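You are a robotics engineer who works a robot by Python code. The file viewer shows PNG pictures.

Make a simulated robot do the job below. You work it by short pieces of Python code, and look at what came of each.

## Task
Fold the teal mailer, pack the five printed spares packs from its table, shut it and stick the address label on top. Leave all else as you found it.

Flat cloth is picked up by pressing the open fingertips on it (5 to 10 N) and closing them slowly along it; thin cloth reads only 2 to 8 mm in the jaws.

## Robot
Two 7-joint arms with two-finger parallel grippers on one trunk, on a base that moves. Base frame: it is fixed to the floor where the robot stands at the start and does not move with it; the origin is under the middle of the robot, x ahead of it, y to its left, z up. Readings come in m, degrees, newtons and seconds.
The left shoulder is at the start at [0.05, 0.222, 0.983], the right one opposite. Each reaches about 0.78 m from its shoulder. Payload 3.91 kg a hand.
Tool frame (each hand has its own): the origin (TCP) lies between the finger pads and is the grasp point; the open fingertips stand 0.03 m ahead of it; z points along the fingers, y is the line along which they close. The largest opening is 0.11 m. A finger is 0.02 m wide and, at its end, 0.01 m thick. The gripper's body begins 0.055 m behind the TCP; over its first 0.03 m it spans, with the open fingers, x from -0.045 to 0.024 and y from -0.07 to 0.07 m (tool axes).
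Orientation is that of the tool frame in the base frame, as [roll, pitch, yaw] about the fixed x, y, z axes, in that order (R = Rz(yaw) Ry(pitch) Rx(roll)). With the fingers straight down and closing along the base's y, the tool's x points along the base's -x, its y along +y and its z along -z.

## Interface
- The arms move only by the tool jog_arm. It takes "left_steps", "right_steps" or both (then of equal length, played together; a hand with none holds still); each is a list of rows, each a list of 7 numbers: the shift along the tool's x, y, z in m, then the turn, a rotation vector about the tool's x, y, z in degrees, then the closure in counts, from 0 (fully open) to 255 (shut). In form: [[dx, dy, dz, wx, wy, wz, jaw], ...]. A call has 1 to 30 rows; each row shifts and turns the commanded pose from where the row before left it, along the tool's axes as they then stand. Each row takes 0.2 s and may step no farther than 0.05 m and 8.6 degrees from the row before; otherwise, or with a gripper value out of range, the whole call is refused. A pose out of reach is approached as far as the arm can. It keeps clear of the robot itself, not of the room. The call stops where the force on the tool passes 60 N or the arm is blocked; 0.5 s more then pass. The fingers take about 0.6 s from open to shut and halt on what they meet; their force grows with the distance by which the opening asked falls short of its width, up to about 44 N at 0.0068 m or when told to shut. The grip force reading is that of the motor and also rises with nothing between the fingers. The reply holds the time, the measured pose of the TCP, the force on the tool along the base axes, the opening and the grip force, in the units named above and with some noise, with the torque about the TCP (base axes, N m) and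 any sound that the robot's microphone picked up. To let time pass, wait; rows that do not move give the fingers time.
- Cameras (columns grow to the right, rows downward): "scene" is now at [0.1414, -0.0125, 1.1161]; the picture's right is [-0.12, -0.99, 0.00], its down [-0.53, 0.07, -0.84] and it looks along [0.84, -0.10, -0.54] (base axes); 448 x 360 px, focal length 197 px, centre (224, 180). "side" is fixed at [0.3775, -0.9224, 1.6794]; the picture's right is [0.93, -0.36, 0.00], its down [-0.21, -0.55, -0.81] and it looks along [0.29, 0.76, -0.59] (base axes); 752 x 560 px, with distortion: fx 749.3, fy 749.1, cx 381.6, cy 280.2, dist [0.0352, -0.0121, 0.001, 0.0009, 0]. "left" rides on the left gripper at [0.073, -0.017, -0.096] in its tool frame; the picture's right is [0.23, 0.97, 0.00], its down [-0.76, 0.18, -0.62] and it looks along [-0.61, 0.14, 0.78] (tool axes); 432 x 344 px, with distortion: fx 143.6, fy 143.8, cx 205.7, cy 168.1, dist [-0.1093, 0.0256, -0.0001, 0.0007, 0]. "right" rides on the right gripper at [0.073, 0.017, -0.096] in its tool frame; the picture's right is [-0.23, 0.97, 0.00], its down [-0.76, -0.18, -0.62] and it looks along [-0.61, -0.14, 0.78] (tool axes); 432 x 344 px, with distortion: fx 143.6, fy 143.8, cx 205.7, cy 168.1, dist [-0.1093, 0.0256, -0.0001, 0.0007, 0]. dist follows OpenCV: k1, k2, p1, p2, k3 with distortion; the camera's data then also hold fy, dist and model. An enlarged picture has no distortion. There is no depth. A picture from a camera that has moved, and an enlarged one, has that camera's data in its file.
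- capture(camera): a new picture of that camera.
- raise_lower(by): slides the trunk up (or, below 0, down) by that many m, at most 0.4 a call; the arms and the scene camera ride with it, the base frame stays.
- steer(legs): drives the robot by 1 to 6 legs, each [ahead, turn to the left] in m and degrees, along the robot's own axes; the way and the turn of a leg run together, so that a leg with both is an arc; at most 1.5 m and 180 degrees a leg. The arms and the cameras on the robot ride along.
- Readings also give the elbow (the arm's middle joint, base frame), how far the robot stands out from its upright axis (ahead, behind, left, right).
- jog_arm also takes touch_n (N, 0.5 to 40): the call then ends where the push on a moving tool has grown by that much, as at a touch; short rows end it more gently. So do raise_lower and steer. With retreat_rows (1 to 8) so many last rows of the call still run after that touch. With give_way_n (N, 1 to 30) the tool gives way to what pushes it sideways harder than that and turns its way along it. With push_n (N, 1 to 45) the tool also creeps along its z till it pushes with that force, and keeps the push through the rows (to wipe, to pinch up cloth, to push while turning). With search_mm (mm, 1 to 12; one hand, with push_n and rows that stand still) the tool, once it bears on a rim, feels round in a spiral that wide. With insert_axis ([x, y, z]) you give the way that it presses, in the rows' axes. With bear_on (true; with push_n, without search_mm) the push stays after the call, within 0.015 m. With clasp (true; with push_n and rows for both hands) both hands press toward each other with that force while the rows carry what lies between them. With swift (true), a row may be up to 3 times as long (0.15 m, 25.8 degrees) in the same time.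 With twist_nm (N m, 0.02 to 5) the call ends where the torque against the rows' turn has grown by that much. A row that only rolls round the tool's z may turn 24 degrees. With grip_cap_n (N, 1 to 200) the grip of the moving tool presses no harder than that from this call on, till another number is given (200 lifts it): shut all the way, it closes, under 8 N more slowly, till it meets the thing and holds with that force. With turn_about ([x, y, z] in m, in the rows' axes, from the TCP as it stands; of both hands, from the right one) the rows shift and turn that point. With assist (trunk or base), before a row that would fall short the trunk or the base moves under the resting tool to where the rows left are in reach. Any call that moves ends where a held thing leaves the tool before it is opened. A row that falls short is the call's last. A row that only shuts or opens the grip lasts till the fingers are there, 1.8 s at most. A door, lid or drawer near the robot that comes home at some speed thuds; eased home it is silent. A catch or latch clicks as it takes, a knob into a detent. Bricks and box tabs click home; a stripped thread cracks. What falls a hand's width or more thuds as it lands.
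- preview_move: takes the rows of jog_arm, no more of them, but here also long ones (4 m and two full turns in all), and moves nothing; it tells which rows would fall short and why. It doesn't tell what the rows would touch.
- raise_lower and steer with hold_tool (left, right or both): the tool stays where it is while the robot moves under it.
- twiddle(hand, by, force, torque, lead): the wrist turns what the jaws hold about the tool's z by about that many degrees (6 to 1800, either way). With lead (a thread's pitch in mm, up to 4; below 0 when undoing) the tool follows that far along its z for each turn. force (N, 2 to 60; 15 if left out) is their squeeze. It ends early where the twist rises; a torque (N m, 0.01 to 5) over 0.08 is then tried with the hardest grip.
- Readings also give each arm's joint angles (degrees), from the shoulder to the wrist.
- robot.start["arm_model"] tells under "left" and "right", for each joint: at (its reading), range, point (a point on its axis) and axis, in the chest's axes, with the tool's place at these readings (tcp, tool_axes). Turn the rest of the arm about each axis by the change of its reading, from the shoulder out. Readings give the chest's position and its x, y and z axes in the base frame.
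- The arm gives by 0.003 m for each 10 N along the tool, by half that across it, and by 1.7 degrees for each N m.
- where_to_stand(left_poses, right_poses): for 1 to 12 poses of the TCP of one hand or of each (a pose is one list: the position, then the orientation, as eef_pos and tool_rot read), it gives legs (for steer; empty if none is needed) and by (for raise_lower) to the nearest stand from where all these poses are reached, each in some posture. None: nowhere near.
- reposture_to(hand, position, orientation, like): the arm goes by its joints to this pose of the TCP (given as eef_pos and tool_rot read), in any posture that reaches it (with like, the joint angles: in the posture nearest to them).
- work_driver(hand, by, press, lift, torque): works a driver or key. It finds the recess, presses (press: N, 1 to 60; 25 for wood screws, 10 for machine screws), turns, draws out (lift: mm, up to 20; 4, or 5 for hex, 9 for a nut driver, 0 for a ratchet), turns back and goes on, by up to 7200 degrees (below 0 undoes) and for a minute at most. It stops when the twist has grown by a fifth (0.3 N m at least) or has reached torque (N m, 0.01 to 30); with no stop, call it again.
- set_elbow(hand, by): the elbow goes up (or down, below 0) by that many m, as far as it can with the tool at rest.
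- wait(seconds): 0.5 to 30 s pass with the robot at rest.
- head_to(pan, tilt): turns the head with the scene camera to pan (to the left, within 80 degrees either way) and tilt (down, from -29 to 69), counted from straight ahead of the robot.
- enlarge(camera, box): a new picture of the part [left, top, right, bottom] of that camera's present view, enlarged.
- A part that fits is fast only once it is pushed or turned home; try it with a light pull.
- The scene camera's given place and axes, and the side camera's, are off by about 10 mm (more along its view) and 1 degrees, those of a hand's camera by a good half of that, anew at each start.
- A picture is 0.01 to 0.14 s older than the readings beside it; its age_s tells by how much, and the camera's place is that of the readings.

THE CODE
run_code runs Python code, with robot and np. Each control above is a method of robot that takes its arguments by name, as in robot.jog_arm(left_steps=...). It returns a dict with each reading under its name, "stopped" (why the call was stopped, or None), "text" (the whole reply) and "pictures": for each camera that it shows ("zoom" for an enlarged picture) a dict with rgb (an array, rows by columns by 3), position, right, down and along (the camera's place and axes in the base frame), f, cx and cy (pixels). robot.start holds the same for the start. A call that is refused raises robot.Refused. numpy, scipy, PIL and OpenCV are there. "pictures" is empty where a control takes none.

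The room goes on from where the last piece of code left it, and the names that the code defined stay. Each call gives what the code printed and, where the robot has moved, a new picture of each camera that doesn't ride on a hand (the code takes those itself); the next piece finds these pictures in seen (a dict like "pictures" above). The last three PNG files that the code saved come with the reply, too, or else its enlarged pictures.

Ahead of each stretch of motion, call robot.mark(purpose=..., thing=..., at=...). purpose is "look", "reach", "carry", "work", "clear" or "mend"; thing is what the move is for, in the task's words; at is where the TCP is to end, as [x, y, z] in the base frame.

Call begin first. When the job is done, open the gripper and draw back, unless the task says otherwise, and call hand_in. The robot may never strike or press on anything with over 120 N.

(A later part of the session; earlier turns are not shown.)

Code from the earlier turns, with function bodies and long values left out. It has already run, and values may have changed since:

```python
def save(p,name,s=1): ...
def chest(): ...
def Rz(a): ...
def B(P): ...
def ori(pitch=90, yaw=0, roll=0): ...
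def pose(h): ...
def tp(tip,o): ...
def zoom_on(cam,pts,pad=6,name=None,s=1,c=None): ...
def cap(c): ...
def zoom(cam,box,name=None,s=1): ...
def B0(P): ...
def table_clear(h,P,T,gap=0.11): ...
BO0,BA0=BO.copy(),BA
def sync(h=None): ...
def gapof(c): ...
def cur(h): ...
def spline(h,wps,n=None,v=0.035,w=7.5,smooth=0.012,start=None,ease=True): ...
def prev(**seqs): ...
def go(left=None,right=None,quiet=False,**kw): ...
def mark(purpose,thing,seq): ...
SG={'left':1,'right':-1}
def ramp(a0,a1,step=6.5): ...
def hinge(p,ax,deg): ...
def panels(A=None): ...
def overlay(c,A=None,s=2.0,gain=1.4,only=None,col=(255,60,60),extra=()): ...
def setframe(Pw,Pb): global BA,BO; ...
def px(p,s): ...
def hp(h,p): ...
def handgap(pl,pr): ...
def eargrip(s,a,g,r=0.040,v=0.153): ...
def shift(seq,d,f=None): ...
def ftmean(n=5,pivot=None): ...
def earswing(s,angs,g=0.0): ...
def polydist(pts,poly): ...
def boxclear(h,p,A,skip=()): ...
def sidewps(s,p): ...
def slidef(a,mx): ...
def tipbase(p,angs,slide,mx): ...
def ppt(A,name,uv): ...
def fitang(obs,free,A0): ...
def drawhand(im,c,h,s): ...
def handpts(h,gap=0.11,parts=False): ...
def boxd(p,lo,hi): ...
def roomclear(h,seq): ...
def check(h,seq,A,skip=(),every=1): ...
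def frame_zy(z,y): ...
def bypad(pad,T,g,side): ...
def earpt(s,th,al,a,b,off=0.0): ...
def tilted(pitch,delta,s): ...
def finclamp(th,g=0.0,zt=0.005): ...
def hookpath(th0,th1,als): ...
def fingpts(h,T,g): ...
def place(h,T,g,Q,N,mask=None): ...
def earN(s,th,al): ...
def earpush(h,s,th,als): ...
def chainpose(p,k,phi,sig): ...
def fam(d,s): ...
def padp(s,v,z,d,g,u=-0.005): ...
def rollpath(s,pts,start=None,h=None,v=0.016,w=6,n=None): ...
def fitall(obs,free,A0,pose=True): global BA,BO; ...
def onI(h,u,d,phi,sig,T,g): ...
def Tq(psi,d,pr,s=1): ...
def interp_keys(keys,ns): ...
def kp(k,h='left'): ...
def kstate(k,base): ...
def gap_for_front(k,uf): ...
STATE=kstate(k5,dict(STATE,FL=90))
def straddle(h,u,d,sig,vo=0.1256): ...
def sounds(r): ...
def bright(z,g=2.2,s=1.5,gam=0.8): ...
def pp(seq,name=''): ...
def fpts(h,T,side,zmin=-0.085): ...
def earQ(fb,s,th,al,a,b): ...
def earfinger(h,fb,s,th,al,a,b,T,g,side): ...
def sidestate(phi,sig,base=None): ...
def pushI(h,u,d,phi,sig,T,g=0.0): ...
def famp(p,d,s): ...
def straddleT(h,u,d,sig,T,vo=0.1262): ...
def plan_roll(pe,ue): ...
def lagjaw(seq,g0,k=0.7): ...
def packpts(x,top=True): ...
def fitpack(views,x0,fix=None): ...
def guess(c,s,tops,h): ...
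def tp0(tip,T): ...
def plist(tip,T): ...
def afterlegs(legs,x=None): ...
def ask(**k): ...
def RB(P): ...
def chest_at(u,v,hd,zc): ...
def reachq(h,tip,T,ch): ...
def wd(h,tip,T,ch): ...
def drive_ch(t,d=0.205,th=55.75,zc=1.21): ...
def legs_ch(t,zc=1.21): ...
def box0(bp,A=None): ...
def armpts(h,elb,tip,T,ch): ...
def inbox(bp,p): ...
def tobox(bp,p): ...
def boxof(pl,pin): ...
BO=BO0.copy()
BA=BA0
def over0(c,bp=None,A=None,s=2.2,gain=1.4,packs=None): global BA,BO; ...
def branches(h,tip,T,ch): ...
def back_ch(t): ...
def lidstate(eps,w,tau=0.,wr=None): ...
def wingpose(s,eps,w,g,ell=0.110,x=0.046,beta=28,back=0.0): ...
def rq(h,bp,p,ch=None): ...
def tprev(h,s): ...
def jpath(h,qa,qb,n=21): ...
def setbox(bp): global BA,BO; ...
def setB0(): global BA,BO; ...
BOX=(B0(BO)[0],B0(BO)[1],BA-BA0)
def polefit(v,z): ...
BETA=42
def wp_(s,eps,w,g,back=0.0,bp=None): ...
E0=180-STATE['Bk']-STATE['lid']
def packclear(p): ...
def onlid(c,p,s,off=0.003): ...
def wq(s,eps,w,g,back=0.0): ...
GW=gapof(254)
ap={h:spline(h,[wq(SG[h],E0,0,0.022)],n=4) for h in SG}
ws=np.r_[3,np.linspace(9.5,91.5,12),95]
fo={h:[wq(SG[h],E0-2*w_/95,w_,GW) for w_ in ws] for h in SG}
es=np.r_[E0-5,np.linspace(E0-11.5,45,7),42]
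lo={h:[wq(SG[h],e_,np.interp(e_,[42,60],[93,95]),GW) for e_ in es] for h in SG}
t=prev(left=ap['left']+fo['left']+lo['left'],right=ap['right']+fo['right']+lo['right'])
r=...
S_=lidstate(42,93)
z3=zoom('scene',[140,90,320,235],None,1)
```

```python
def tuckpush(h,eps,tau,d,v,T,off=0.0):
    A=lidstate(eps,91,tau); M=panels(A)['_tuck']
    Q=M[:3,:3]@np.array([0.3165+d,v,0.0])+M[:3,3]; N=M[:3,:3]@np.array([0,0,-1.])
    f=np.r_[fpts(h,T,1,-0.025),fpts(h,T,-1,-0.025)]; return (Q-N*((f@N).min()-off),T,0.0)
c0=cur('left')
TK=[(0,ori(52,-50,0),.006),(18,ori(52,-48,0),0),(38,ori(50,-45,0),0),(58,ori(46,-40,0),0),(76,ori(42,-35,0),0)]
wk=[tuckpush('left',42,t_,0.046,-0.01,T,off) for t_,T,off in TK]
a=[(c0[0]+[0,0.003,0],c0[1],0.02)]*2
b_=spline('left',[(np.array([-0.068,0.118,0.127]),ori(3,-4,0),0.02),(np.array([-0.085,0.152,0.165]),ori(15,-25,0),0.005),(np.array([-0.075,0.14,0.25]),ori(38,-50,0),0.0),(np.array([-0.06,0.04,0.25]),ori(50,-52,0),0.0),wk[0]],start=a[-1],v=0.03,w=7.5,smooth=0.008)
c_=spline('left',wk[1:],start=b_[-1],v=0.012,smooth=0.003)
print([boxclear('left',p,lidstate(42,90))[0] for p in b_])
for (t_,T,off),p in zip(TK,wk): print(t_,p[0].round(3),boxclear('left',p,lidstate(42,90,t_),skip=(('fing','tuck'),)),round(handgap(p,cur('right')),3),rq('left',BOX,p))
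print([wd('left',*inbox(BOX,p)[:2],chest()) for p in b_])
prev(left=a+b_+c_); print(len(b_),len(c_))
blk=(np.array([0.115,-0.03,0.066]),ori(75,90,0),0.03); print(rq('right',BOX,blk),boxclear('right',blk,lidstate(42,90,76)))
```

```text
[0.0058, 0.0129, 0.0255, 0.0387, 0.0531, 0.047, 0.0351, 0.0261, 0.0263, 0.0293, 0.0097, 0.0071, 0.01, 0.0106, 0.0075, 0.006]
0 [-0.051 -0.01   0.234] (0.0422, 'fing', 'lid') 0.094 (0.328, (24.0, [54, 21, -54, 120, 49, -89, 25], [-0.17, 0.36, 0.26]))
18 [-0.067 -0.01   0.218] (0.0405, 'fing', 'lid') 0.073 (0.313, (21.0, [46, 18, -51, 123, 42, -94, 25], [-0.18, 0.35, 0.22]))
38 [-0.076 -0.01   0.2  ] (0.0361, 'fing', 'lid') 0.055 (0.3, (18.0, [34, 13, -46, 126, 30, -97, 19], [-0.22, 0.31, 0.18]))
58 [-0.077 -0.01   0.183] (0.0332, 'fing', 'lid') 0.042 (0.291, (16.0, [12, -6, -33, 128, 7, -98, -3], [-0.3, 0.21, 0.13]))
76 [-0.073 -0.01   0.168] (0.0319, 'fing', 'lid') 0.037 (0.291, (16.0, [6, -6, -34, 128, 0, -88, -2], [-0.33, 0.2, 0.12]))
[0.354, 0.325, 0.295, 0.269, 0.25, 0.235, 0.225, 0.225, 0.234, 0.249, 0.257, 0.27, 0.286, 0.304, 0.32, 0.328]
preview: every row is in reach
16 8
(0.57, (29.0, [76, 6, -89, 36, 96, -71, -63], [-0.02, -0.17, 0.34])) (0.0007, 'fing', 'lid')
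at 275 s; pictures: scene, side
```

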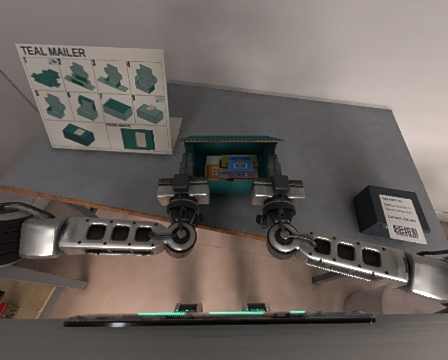

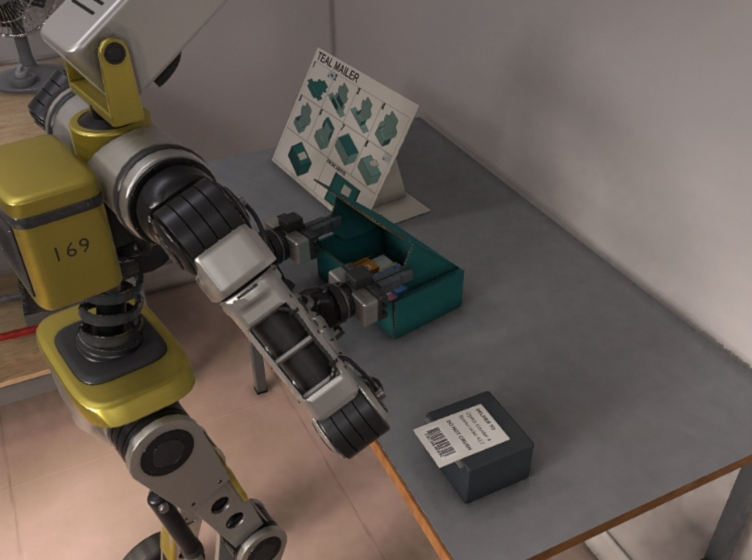

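```python
cs=cap('scene'); cd=cap('side'); cl=cap('left'); cr=cap('right')
A=lidstate(42,93,0)
print(A)
save(overlay(cs,A,2.2,1.3),'s.png'); 
z=zoom_on('side',[(-.2,-.2,0),(.2,.2,0),(-.2,.2,.28),(.2,-.2,0),(-.2,-.2,.25)],name='d.png')
save(np.hstack([overlay(cl,A,1.6,1.4),overlay(cr,A,1.6,1.4)]),'h.png')
```

```text
{'F': 85.9, 'FL': 90.0, 'FR': 90.0, 'Bk': 86.3, 'lid': 51.7, 'BR': 90.0, 'BL': 90.0, 'OL': 90.7, 'SL': 90.0, 'IL': 90.0, 'OR': 90.1, 'SR': 90.0, 'IR': 90.0, 'tuck': 0, 'WL': 93, 'WR': 93}
at 275 s; pictures: s.png, d.png, h.png
```

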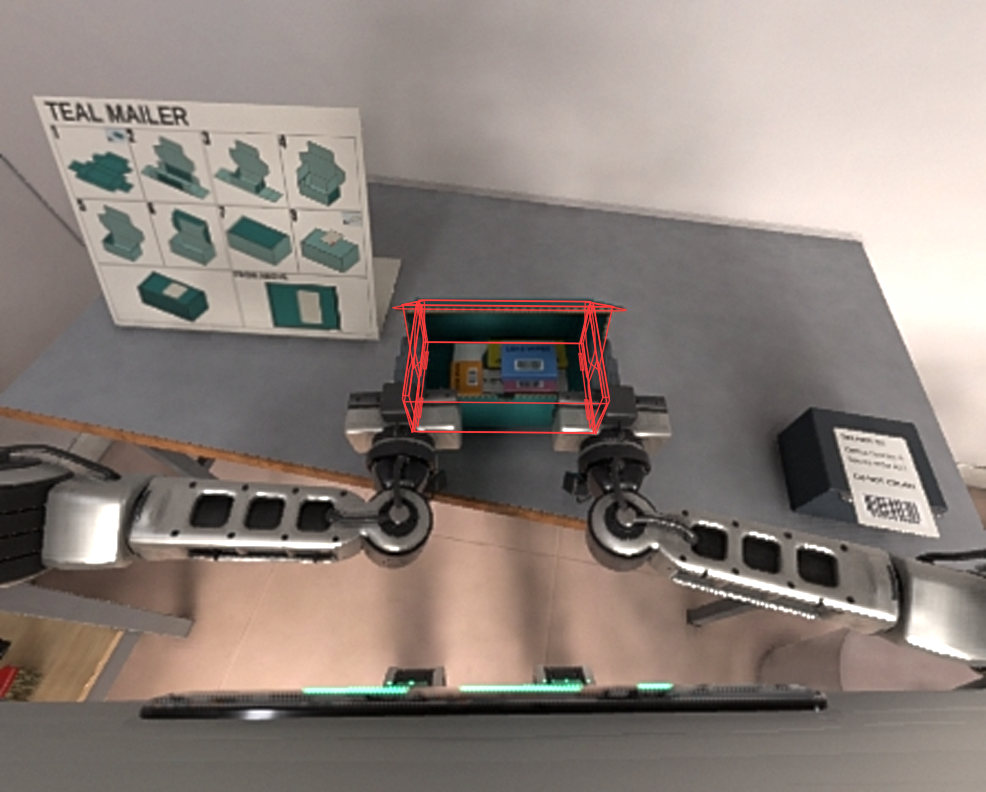

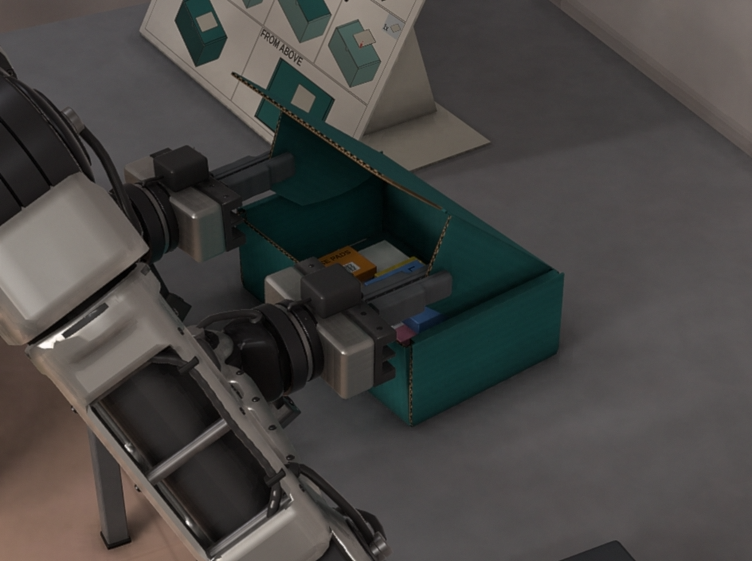

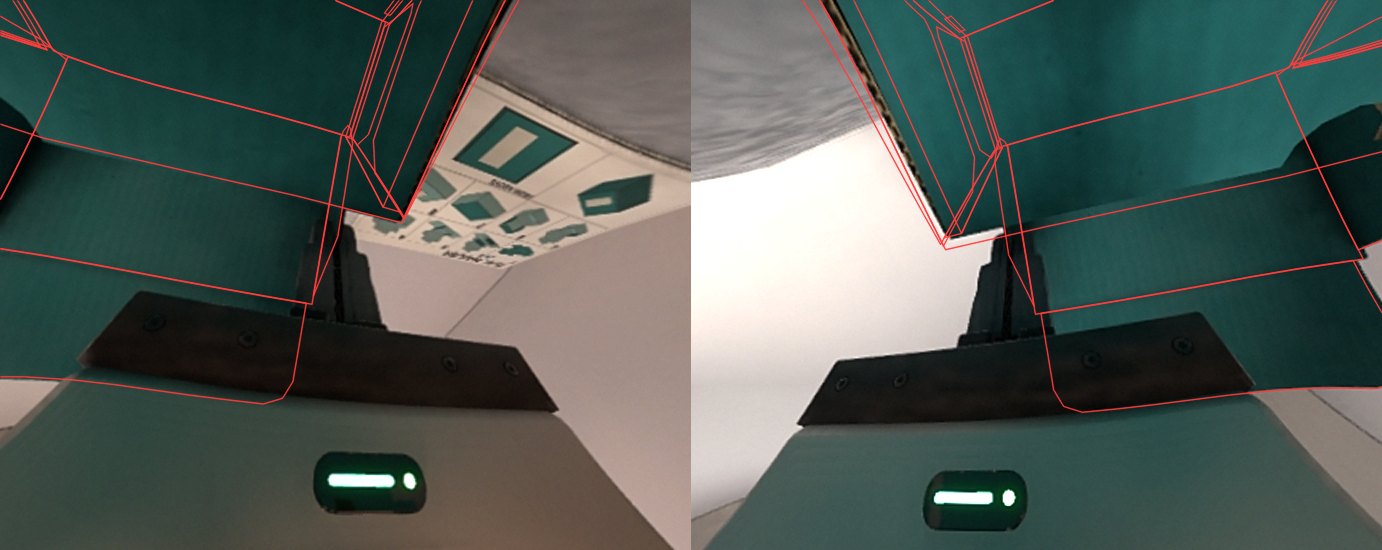

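```python
up=[0,0,0,0,0,0,0.001,0.003,0.005,0.007,0.008,0.008,0.008,0.008,0.007,0.005]
b2=[(p[0]+[0,0,dz],p[1],p[2]) for p,dz in zip(b_,up)]
A=lidstate(42,91,0)
print([boxclear('left',p,A) for p in b2])
t=prev(left=a+b2)
if 'short' not in t:
    mark('reach','tuck flap of the teal mailer',b2)
    r=go(left=a+b2,touch_n=None) if False else go(left=a+b2)
    z=zoom_on('side',[(-.2,-.2,0),(.2,.2,0),(-.2,.2,.32),(.2,-.2,0),(-.2,-.2,.25)],name='d.png')
    cl=cap('left'); cr=cap('right')
    save(np.hstack([overlay(cl,A,1.6,1.4),overlay(cr,A,1.6,1.4)]),'h.png')
```

```text
[(0.0049, 'fing', 'WL'), (0.0127, 'fing', 'WL'), (0.0256, 'fing', 'WL'), (0.039, 'fing', 'WL'), (0.0536, 'fing', 'WL'), (0.047, 'fing', 'tuck'), (0.0346, 'fing', 'tuck'), (0.0258, 'fing', 'tuck'), (0.0285, 'fing', 'tuck'), (0.033, 'fing', 'tuck'), (0.0159, 'fing', 'tuck'), (0.0131, 'fing', 'tuck'), (0.0159, 'fing', 'tuck'), (0.0165, 'fing', 'tuck'), (0.0127, 'fing', 'tuck'), (0.0097, 'fing', 'tuck')]
preview: every row is in reach
t 278.7 stopped None
 l tip [-0.0515 -0.0087  0.2367] z [ 0.39 -0.47 -0.79] F [-1.1  0.   0.1] M [-0.05 -0.01 -0.02] gap 0.0000 gf 0.1 q [ 112   28 -113  120   69  -42   54]
 r tip [-0.0268 -0.1082  0.1237] z [ 1.   -0.03 -0.  ] F [-0.6 -0.6  1.7] M [-0.   -0.01  0.11] gap 0.0017 gf 44.3 q [ 19  38 -75 114 -64 -76 100]
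  * left joints allow a turn about the tool's z of: [300.0, -180.0]
  * stops so far: 1, the hardest at 65 N
  ! left off by [-0.0005  0.0014 -0.0021] 0.4 deg
at 279 s; pictures: scene, side, d.png, h.png
```

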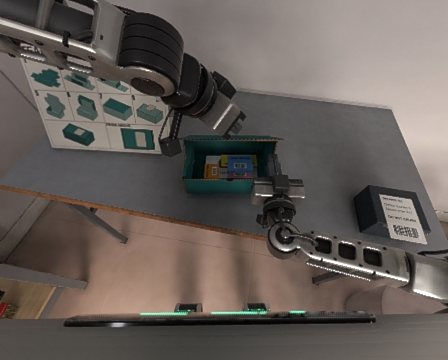

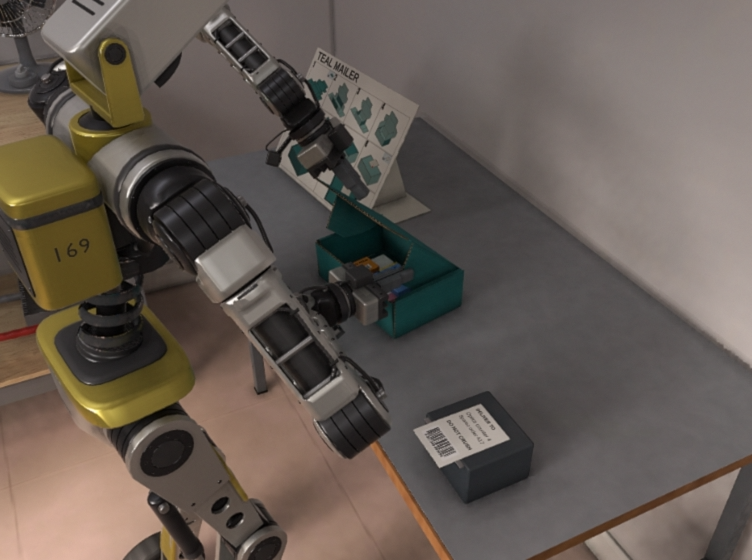

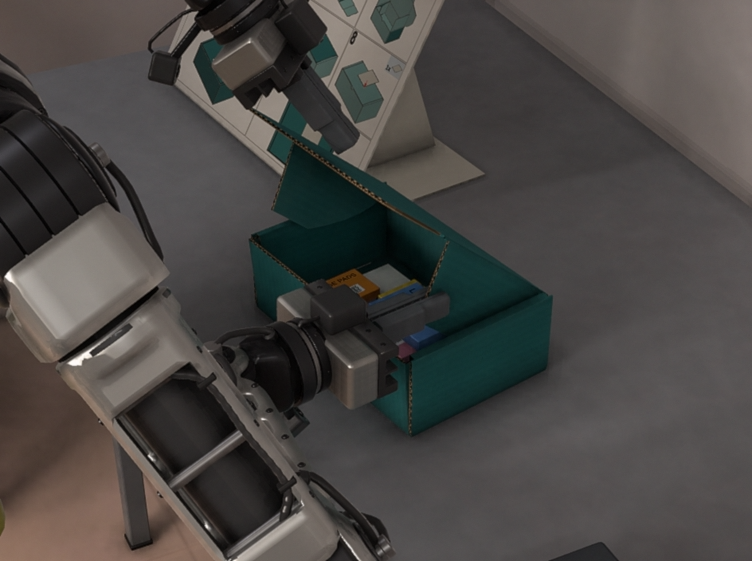

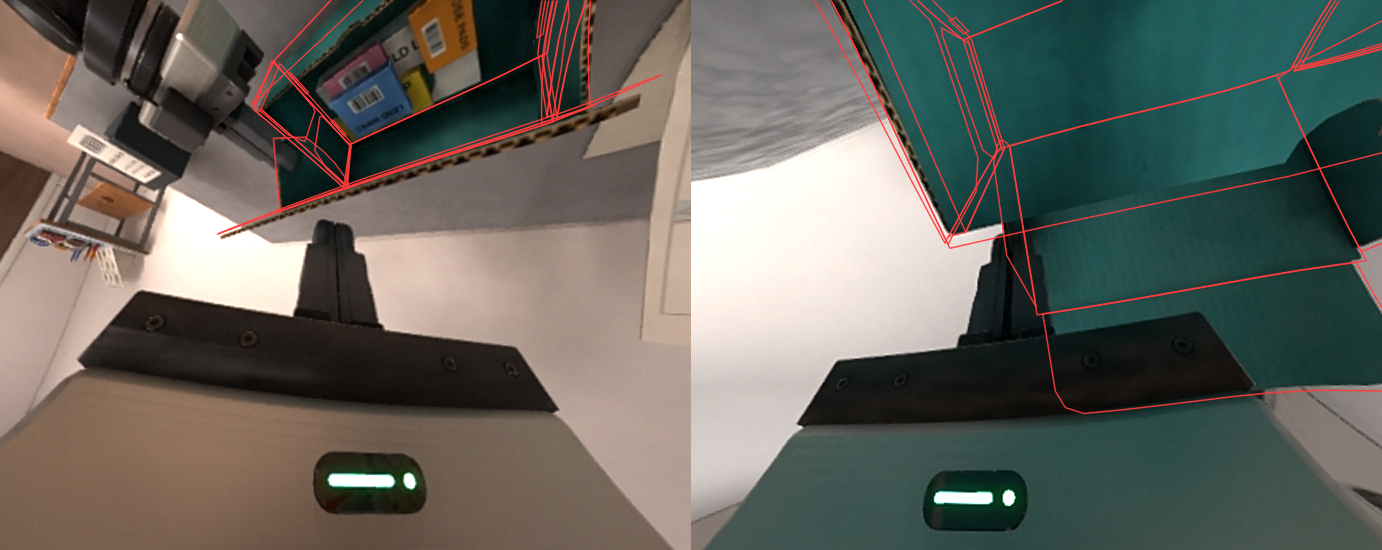

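```python
sync('left')
mark('work','tuck flap of the teal mailer',c_)
r=go(left=c_,touch_n=16)
A=lidstate(42,91,76)
z=zoom_on('side',[(-.2,-.2,0),(.2,.2,0),(-.2,.2,.28),(.2,-.2,0),(-.2,-.2,.25)],name='d.png')
cl=cap('left'); cr=cap('right')
save(np.hstack([overlay(cl,A,1.6,1.4),overlay(cr,A,1.6,1.4)]),'h.png')
save(overlay(z,A,1.6,1.5),'d.png')
```

```text
t 282.3 stopped None
 l tip [-0.071  -0.0125  0.1736] z [ 0.62 -0.43 -0.66] F [1.6 1.3 6.8] M [ 0.07 -0.2   0.03] gap 0.0000 gf 1.0 q [  92   24 -113  129   25  -64   92]
 r tip [-0.0273 -0.1087  0.1231] z [ 1.   -0.03  0.01] F [-1.1 -1.  -4.1] M [ 0.14 -0.35  0.13] gap 0.0017 gf 43.7 q [ 19  38 -75 114 -65 -76 100]
  * left joints allow a turn about the tool's z of: [320.0, -160.0]
  * stops so far: 1, the hardest at 65 N
  ! left off by [ 0.0016 -0.0026  0.0048] 0.9 deg
at 282 s; pictures: scene, side, h.png, d.png
```

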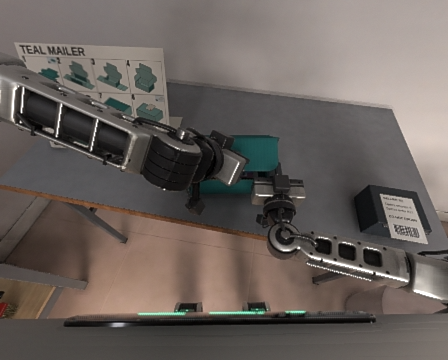

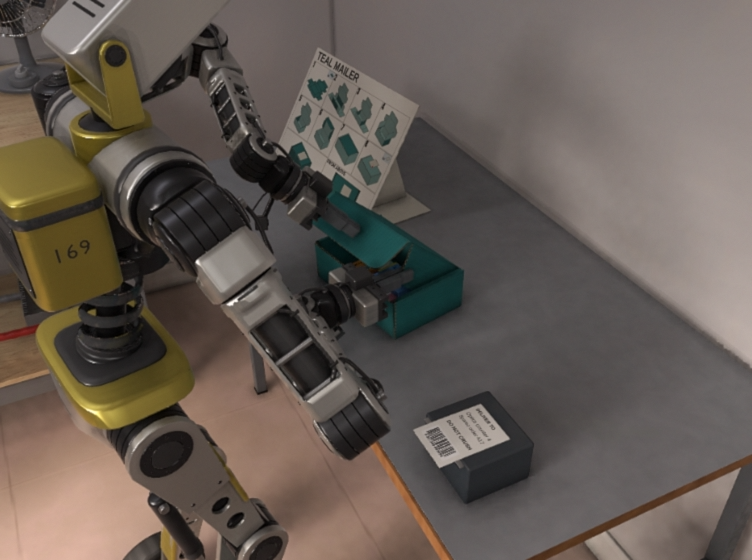

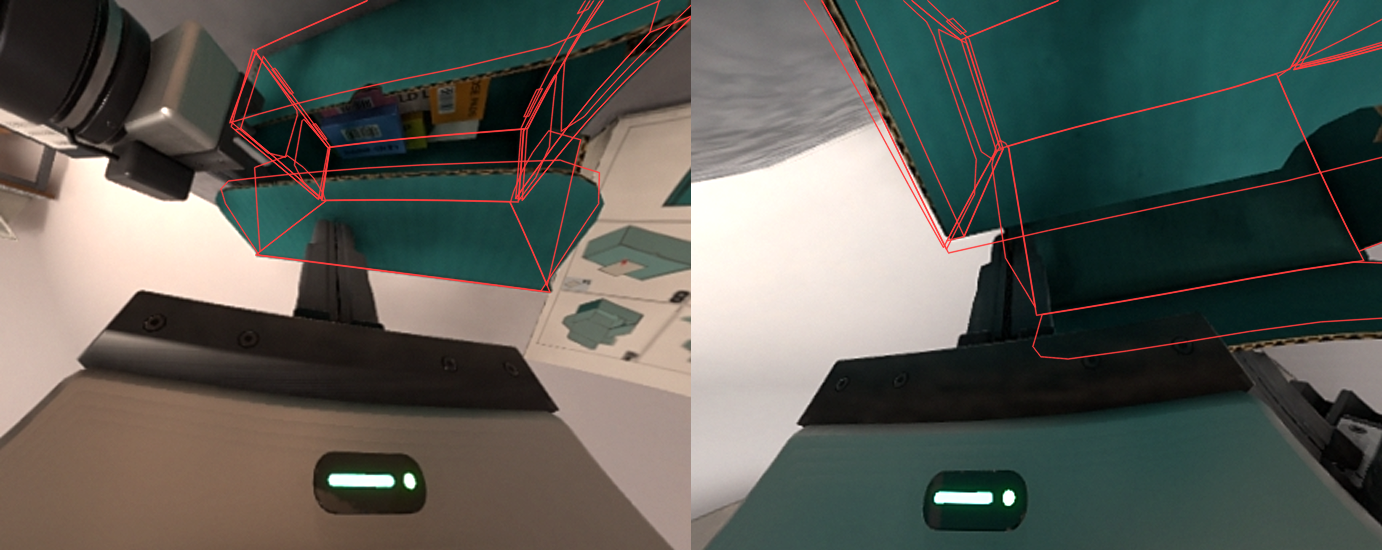

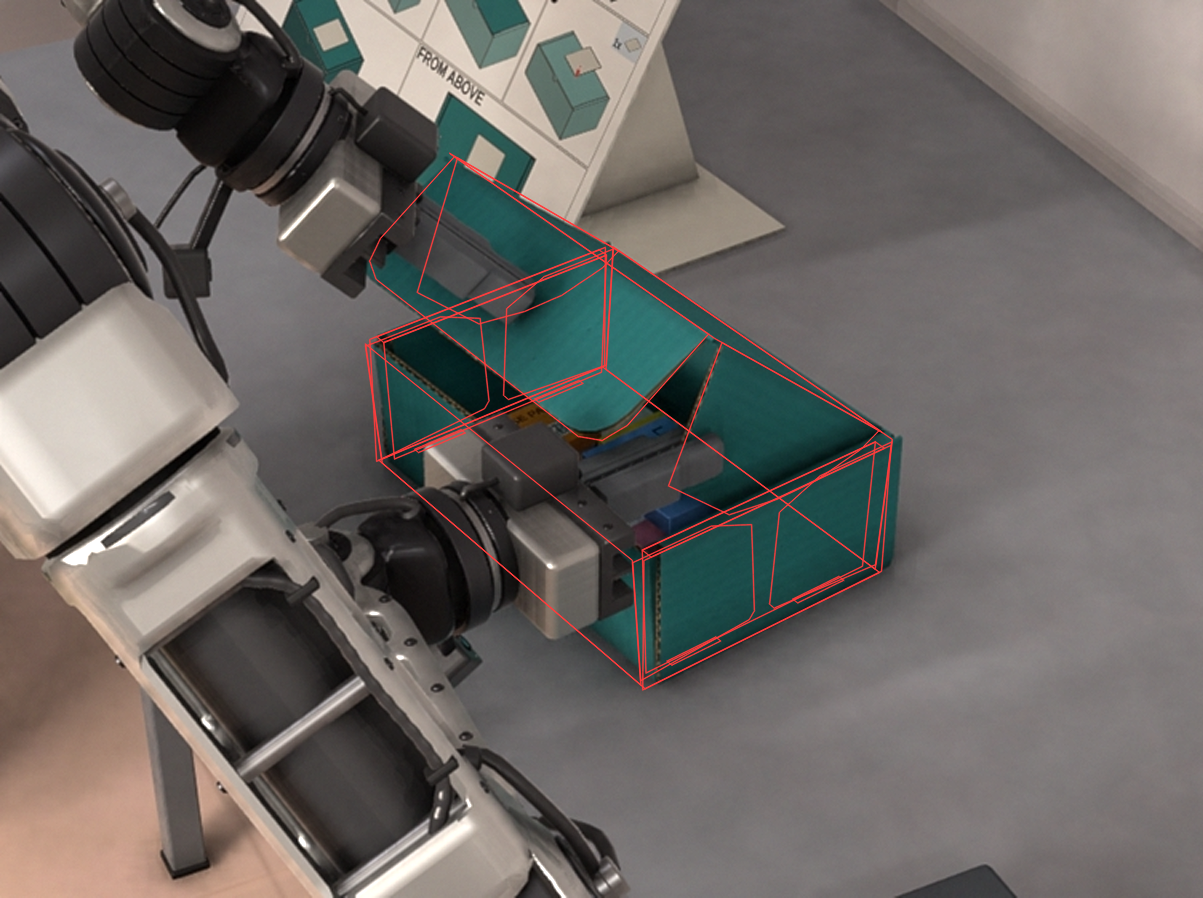

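```python
zr=zoom_on('side',[(-.09,-.13,0),(.09,-.13,0),(-.09,-.13,.09),(.09,-.12,.1)],name='a.png')
save(bright(zr,2.0,1.6) if True else None,'a.png')
zl=zoom_on('side',[(-.09,.13,0),(-.09,.13,.10),(-.08,.0,0),(-.05,.0,.1)],name='b.png')
save(bright(zl,2.0,1.6),'b.png')
save(bright(cl,1.6,3),'c.png')
```

```text
at 282 s; pictures: a.png, b.png, c.png
```

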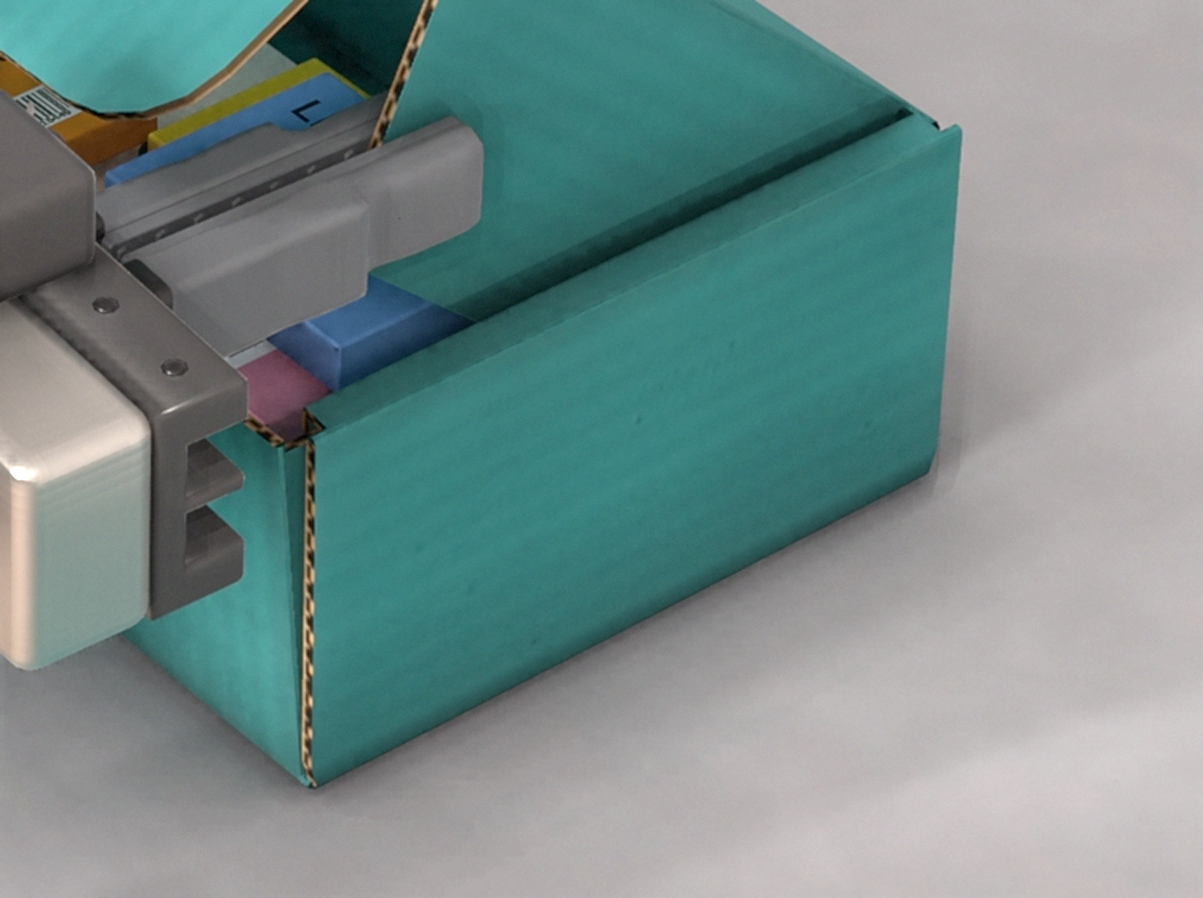

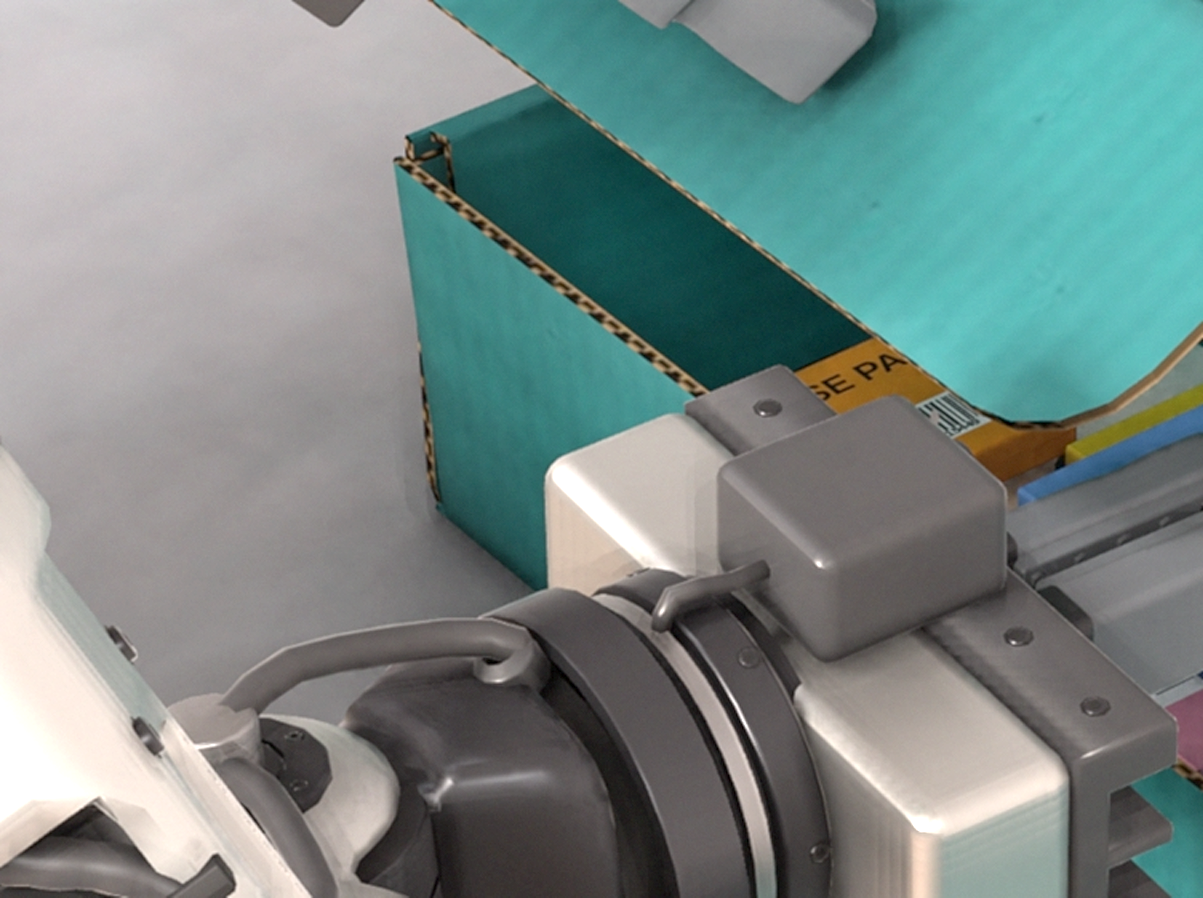

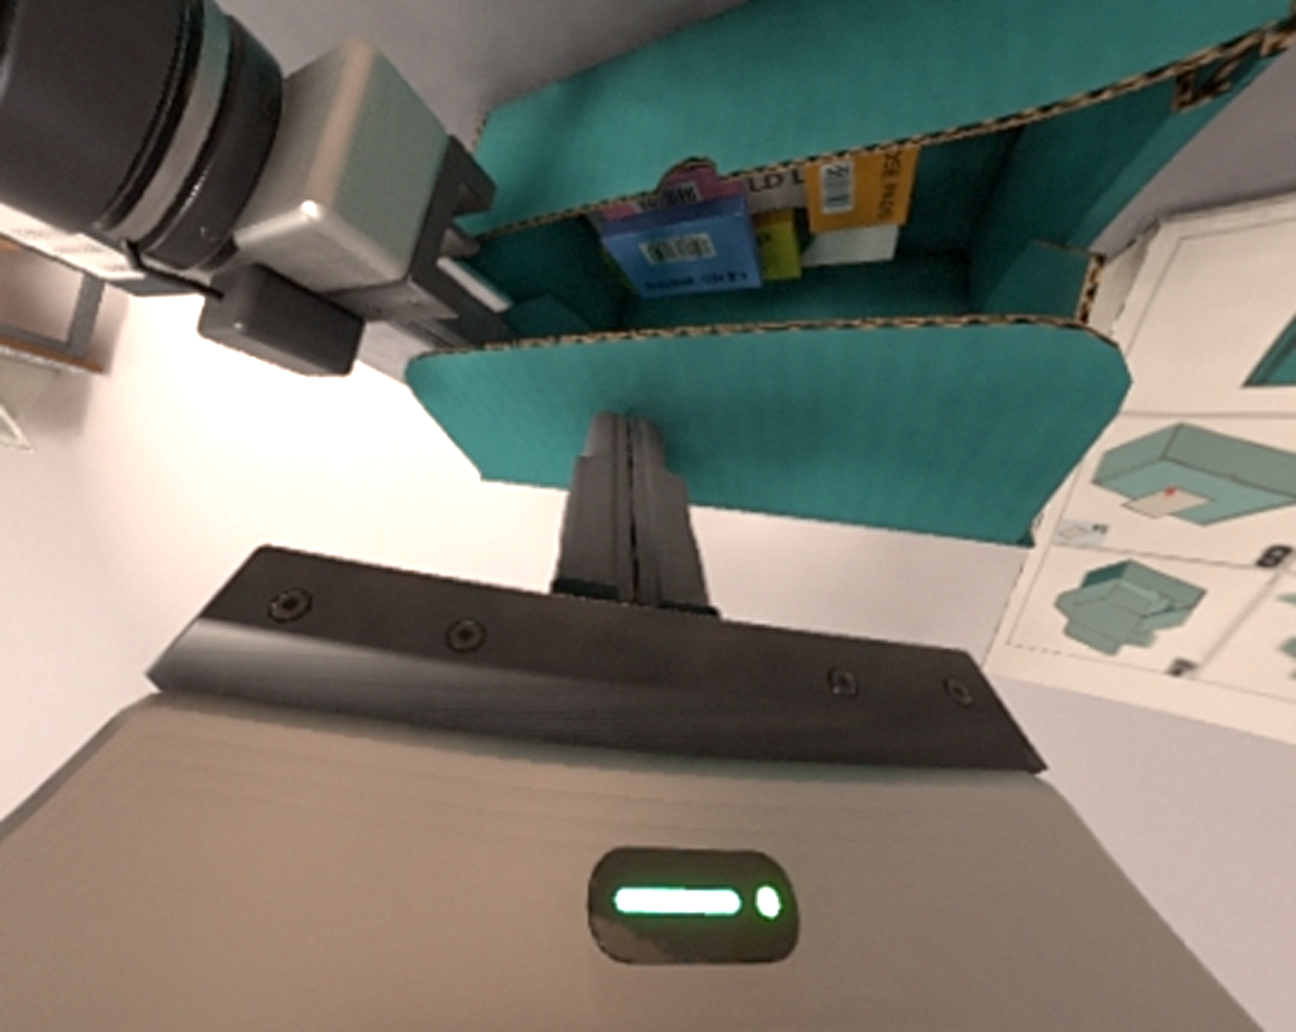

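```python
obs=[(zr,1.6,'OR',(-.0805,-.1235),(310,783)),(zr,1.6,'OR',(-.0805,-.2062),(310,438)),(zr,1.6,'OR',(.0805,-.2062),(953,127)),(zr,1.6,'OR',(.0805,-.1235),(930,466)),(zr,1.6,'F',(-.162,-.12),(284,446)),
(zl,1.6,'F',(-.162,.12),(399,160)),(zl,1.6,'F',(-.079,.12),(442,506)),
(cl,3,'tuck',(.3165,-.1075),(482,477)),(cl,3,'tuck',(.3165,.1075),(1033,543)),(cl,3,'tuck',(.3935,.089),(1082,325)),(cl,3,'tuck',(.375,.1075),(1130,380)),(cl,3,'F',(-.162,.12),(1290,35)),
(z,1.6,'tuck',(.3165,.1075),(456,158)),(z,1.6,'tuck',(.3165,-.1075),(709,336)),(z,1.6,'tuck',(.3935,-.089),(566,426))]
BOprev=(BO.copy(),BA)
A1=fitall(obs,['F','Bk','lid','tuck','OR'],lidstate(42,93,72))
print('eps',180-A1['Bk']-A1['lid'], 'shift',(Rz(-BOprev[1])@(BO-BOprev[0])).round(4),BA-BOprev[1])
save(overlay(z,A1,1.6,1.5),'d.png'); save(np.hstack([overlay(cl,A1,1.6,1.4),overlay(cr,A1,1.6,1.4)]),'h.png')
print(BOX)
```

```text
{'F': 86.3, 'Bk': 91.4, 'lid': 47.5, 'tuck': 66.1, 'OR': 90.8} frame [0.0855 0.0662 0.    ] 9.86 res 6.0
eps 41.099999999999994 shift [0.0073 0.0005 0.    ] 0.9273826012245578
(np.float64(0.07837593827630843), np.float64(0.06450683872436815), np.float64(8.929051100445303))
at 282 s; pictures: d.png, h.png
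```

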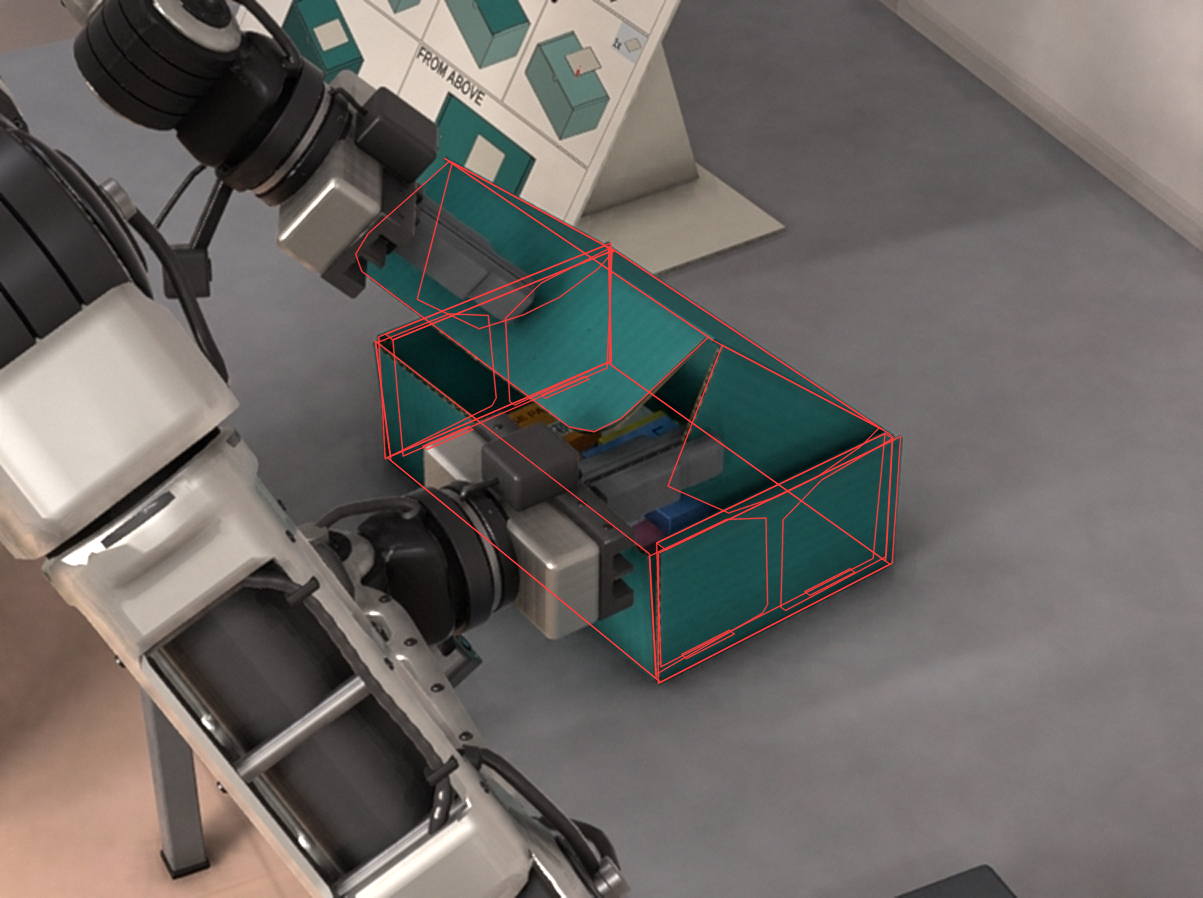

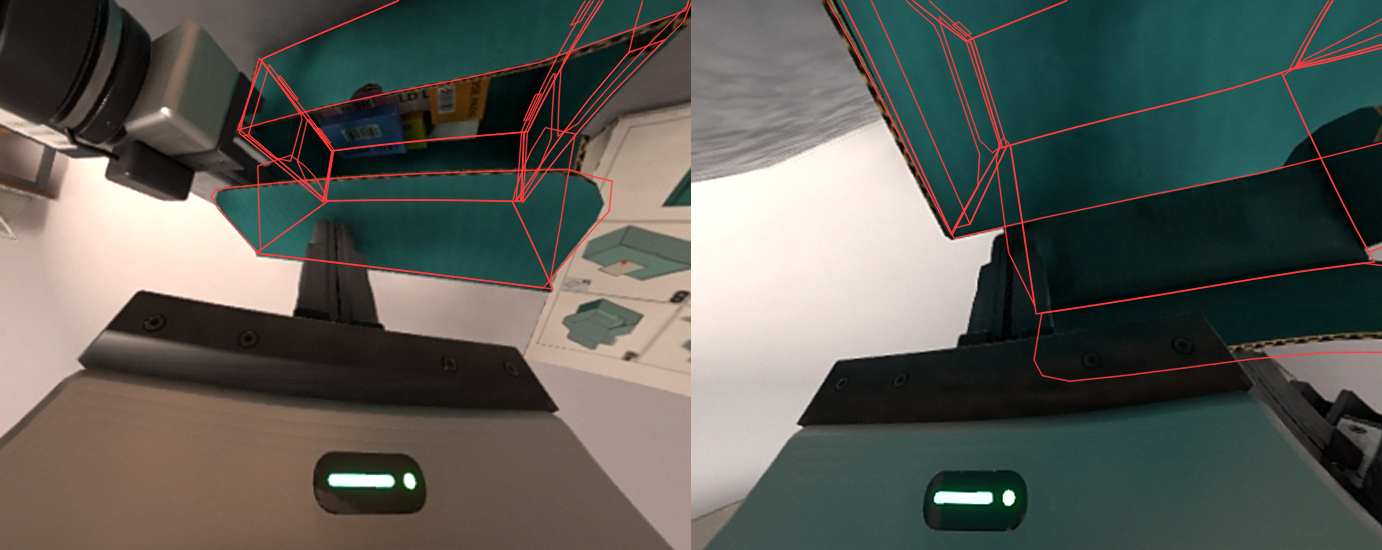

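```python
b0=B0(BO); BOX=(b0[0],b0[1],BA-BA0)
STATE.update(F=86.3,Bk=91.4,OR=90.8)
A=lidstate(41,92,70)
cR=cur('right'); cL=cur('left'); print(cR[0].round(4),cR[1][:,2].round(3),cL[0].round(4))
Tb=ori(75,90,0)
for g in (0.02,):
    P=np.array([0.11,-0.03,0.062])
    pts=hp('right',(P,Tb,g))
    for zlo in np.arange(0.055,0.17,0.01):
        m=(pts[:,2]>=zlo)&(pts[:,2]<zlo+0.01)
        if m.any(): print(round(zlo,3),pts[m,0].min().round(4),pts[m,1].min().round(3),pts[m,1].max().round(3))
```

```text
[-0.0372 -0.1096  0.1238] [ 0.999 -0.051 -0.001] [-0.0804 -0.0092  0.1685]
at 282 s; pictures: none, as the robot has not moved
```

```python
P=np.array([0.11,-0.03,0.062])
pts=B(hp('right',(P,Tb,0.02)))
for zlo in np.arange(0.055,0.17,0.01):
    m=(pts[:,2]>=zlo)&(pts[:,2]<zlo+0.01)
    if m.any(): print(round(zlo,3),pts[m,0].min().round(4),pts[m,1].min().round(3),pts[m,1].max().round(3))
aR=[(cR[0]+[0,-0.003,0.0],cR[1],0.02)]*2
wp=[((-0.080,-0.114,0.124),cR[1],0.02),((-0.085,-0.165,0.15),ori(18,14,0),None),((0.01,-0.175,0.15),ori(45,48,0),None),((0.118,-0.125,0.125),ori(70,82,0),None),((0.118,-0.05,0.085),Tb,None),((0.108,-0.03,0.062),Tb,None)]
bR=spline('right',wp,start=aR[-1],v=0.035,w=8)
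Lnow=(B(pose('left')[0]+0.03*pose('left')[1][:,2]),Rz(-BA)@pose('left')[1],0.0)
for p in bR: print(p[0].round(3),boxclear('right',p,A),round(handgap(Lnow,p),3),round(table_clear('right',*tp(p[0],p[1]),p[2]),3),rq('right',BOX,p)[0])
print(roomclear('right',bR)); t=prev(right=aR+bR)
```

```text
0.055 0.09 -0.041 -0.02
0.065 0.09 -0.043 -0.021
0.075 0.084 -0.046 -0.024
0.085 0.084 -0.048 -0.026
0.095 0.084 -0.051 -0.03
0.105 0.084 -0.054 -0.031
0.115 0.084 -0.057 -0.035
0.125 0.084 -0.059 -0.038
0.135 0.04 -0.075 -0.039
0.145 0.04 -0.153 -0.029
0.155 0.04 -0.158 -0.01
0.165 0.04 -0.16 -0.012
[-0.054 -0.113  0.124] (0.0053, 'fing', 'WR') 0.051 0.027 0.343
[-0.079 -0.119  0.126] (0.0096, 'fing', 'tuck') 0.061 0.033 0.322
[-0.082 -0.134  0.134] (0.008, 'fing', 'tuck') 0.062 0.051 0.29
[-0.083 -0.149  0.142] (0.0215, 'fing', 'tuck') 0.075 0.072 0.262
[-0.082 -0.163  0.149] (0.034, 'fing', 'tuck') 0.087 0.092 0.246
[-0.068 -0.167  0.15 ] (0.0384, 'fing', 'tuck') 0.094 0.104 0.252
[-0.051 -0.169  0.15 ] (0.0373, 'fing', 'WR') 0.101 0.116 0.267
[-0.034 -0.17   0.15 ] (0.0376, 'fing', 'WR') 0.112 0.128 0.29
[-0.017 -0.172  0.15 ] (0.0395, 'fing', 'WR') 0.125 0.141 0.317
[ 0.    -0.174  0.15 ] (0.0414, 'fing', 'WR') 0.139 0.142 0.349
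[ 0.019 -0.171  0.148] (0.0396, 'fing', 'lid') 0.142 0.141 0.382
[ 0.039 -0.162  0.143] (0.0342, 'fing', 'WR') 0.139 0.137 0.414
[ 0.058 -0.153  0.139] (0.0319, 'fing', 'lid') 0.14 0.133 0.447
[ 0.078 -0.143  0.134] (0.0334, 'fing', 'lid') 0.145 0.129 0.481
[ 0.098 -0.134  0.13 ] (0.0375, 'fing', 'lid') 0.153 0.125 0.515
[ 0.115 -0.122  0.123] (0.0371, 'fing', 'OR') 0.159 0.12 0.545
[ 0.118 -0.095  0.109] (0.0282, 'fing', 'lid') 0.144 0.106 0.557
[ 0.118 -0.066  0.094] (0.0201, 'fing', 'lid') 0.129 0.091 0.567
[ 0.113 -0.041  0.074] (0.0135, 'fing', 'lid') 0.116 0.071 0.572
[ 0.108 -0.03   0.062] (0.0035, 'fing', 'Bk') 0.109 0.059 0.572
card 0.192 disp 0.109
preview: every row is in reach
at 282 s; pictures: scene, side
```

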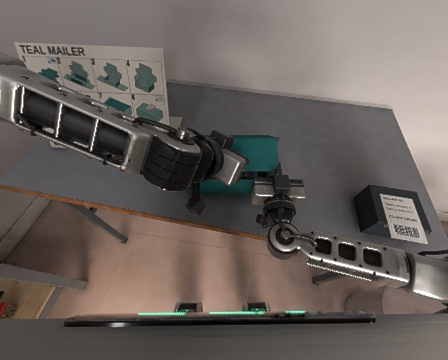

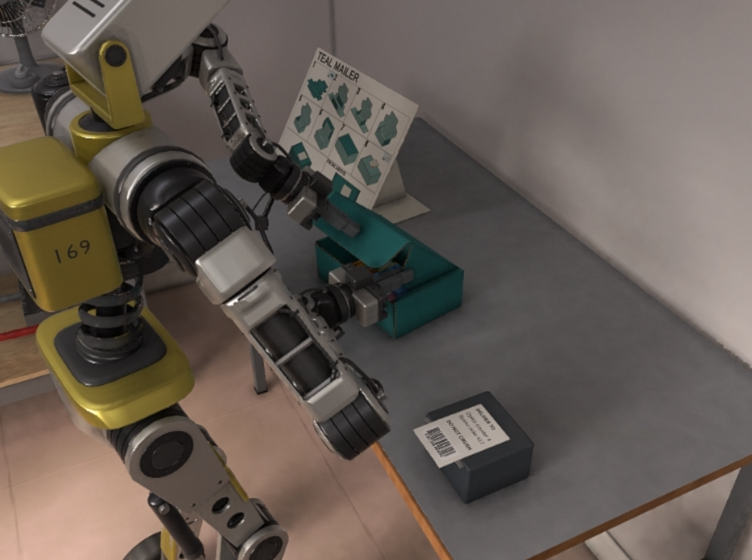

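```python
mark('clear','right wing of the teal mailer',bR[:5])
r=go(right=aR)
z=zoom_on('side',[(-.2,-.2,0),(.2,.2,0),(-.2,.2,.28),(.2,-.2,0),(-.2,-.2,.25)],name='d.png')
cl=cap('left'); cr=cap('right')
save(np.hstack([overlay(cl,A,1.6,1.4),overlay(cr,A,1.6,1.4)]),'h.png')
save(overlay(z,A,1.6,1.5),'d.png')
```

```text
t 283.0 stopped None
 l tip [-0.0818 -0.0112  0.1691] z [ 0.6  -0.43 -0.67] F [-1.8  0.1  1.6] M [-0.   -0.01 -0.02] gap 0.0000 gf 0.0 q [  92   24 -113  129   25  -64   92]
 r tip [-0.0369 -0.1107  0.1243] z [ 1.   -0.05  0.  ] F [ 1.1 -0.5  0.3] M [-0.02  0.01  0.03] gap 0.0198 gf 0.1 q [ 19  38 -75 114 -64 -75 100]
  * right joints allow a turn about the tool's z of: [80.0, -310.0]
  * stops so far: 1, the hardest at 65 N
  ! right off by [0.0002 0.0017 0.0005] 0.4 deg
at 283 s; pictures: scene, side, h.png, d.png
```

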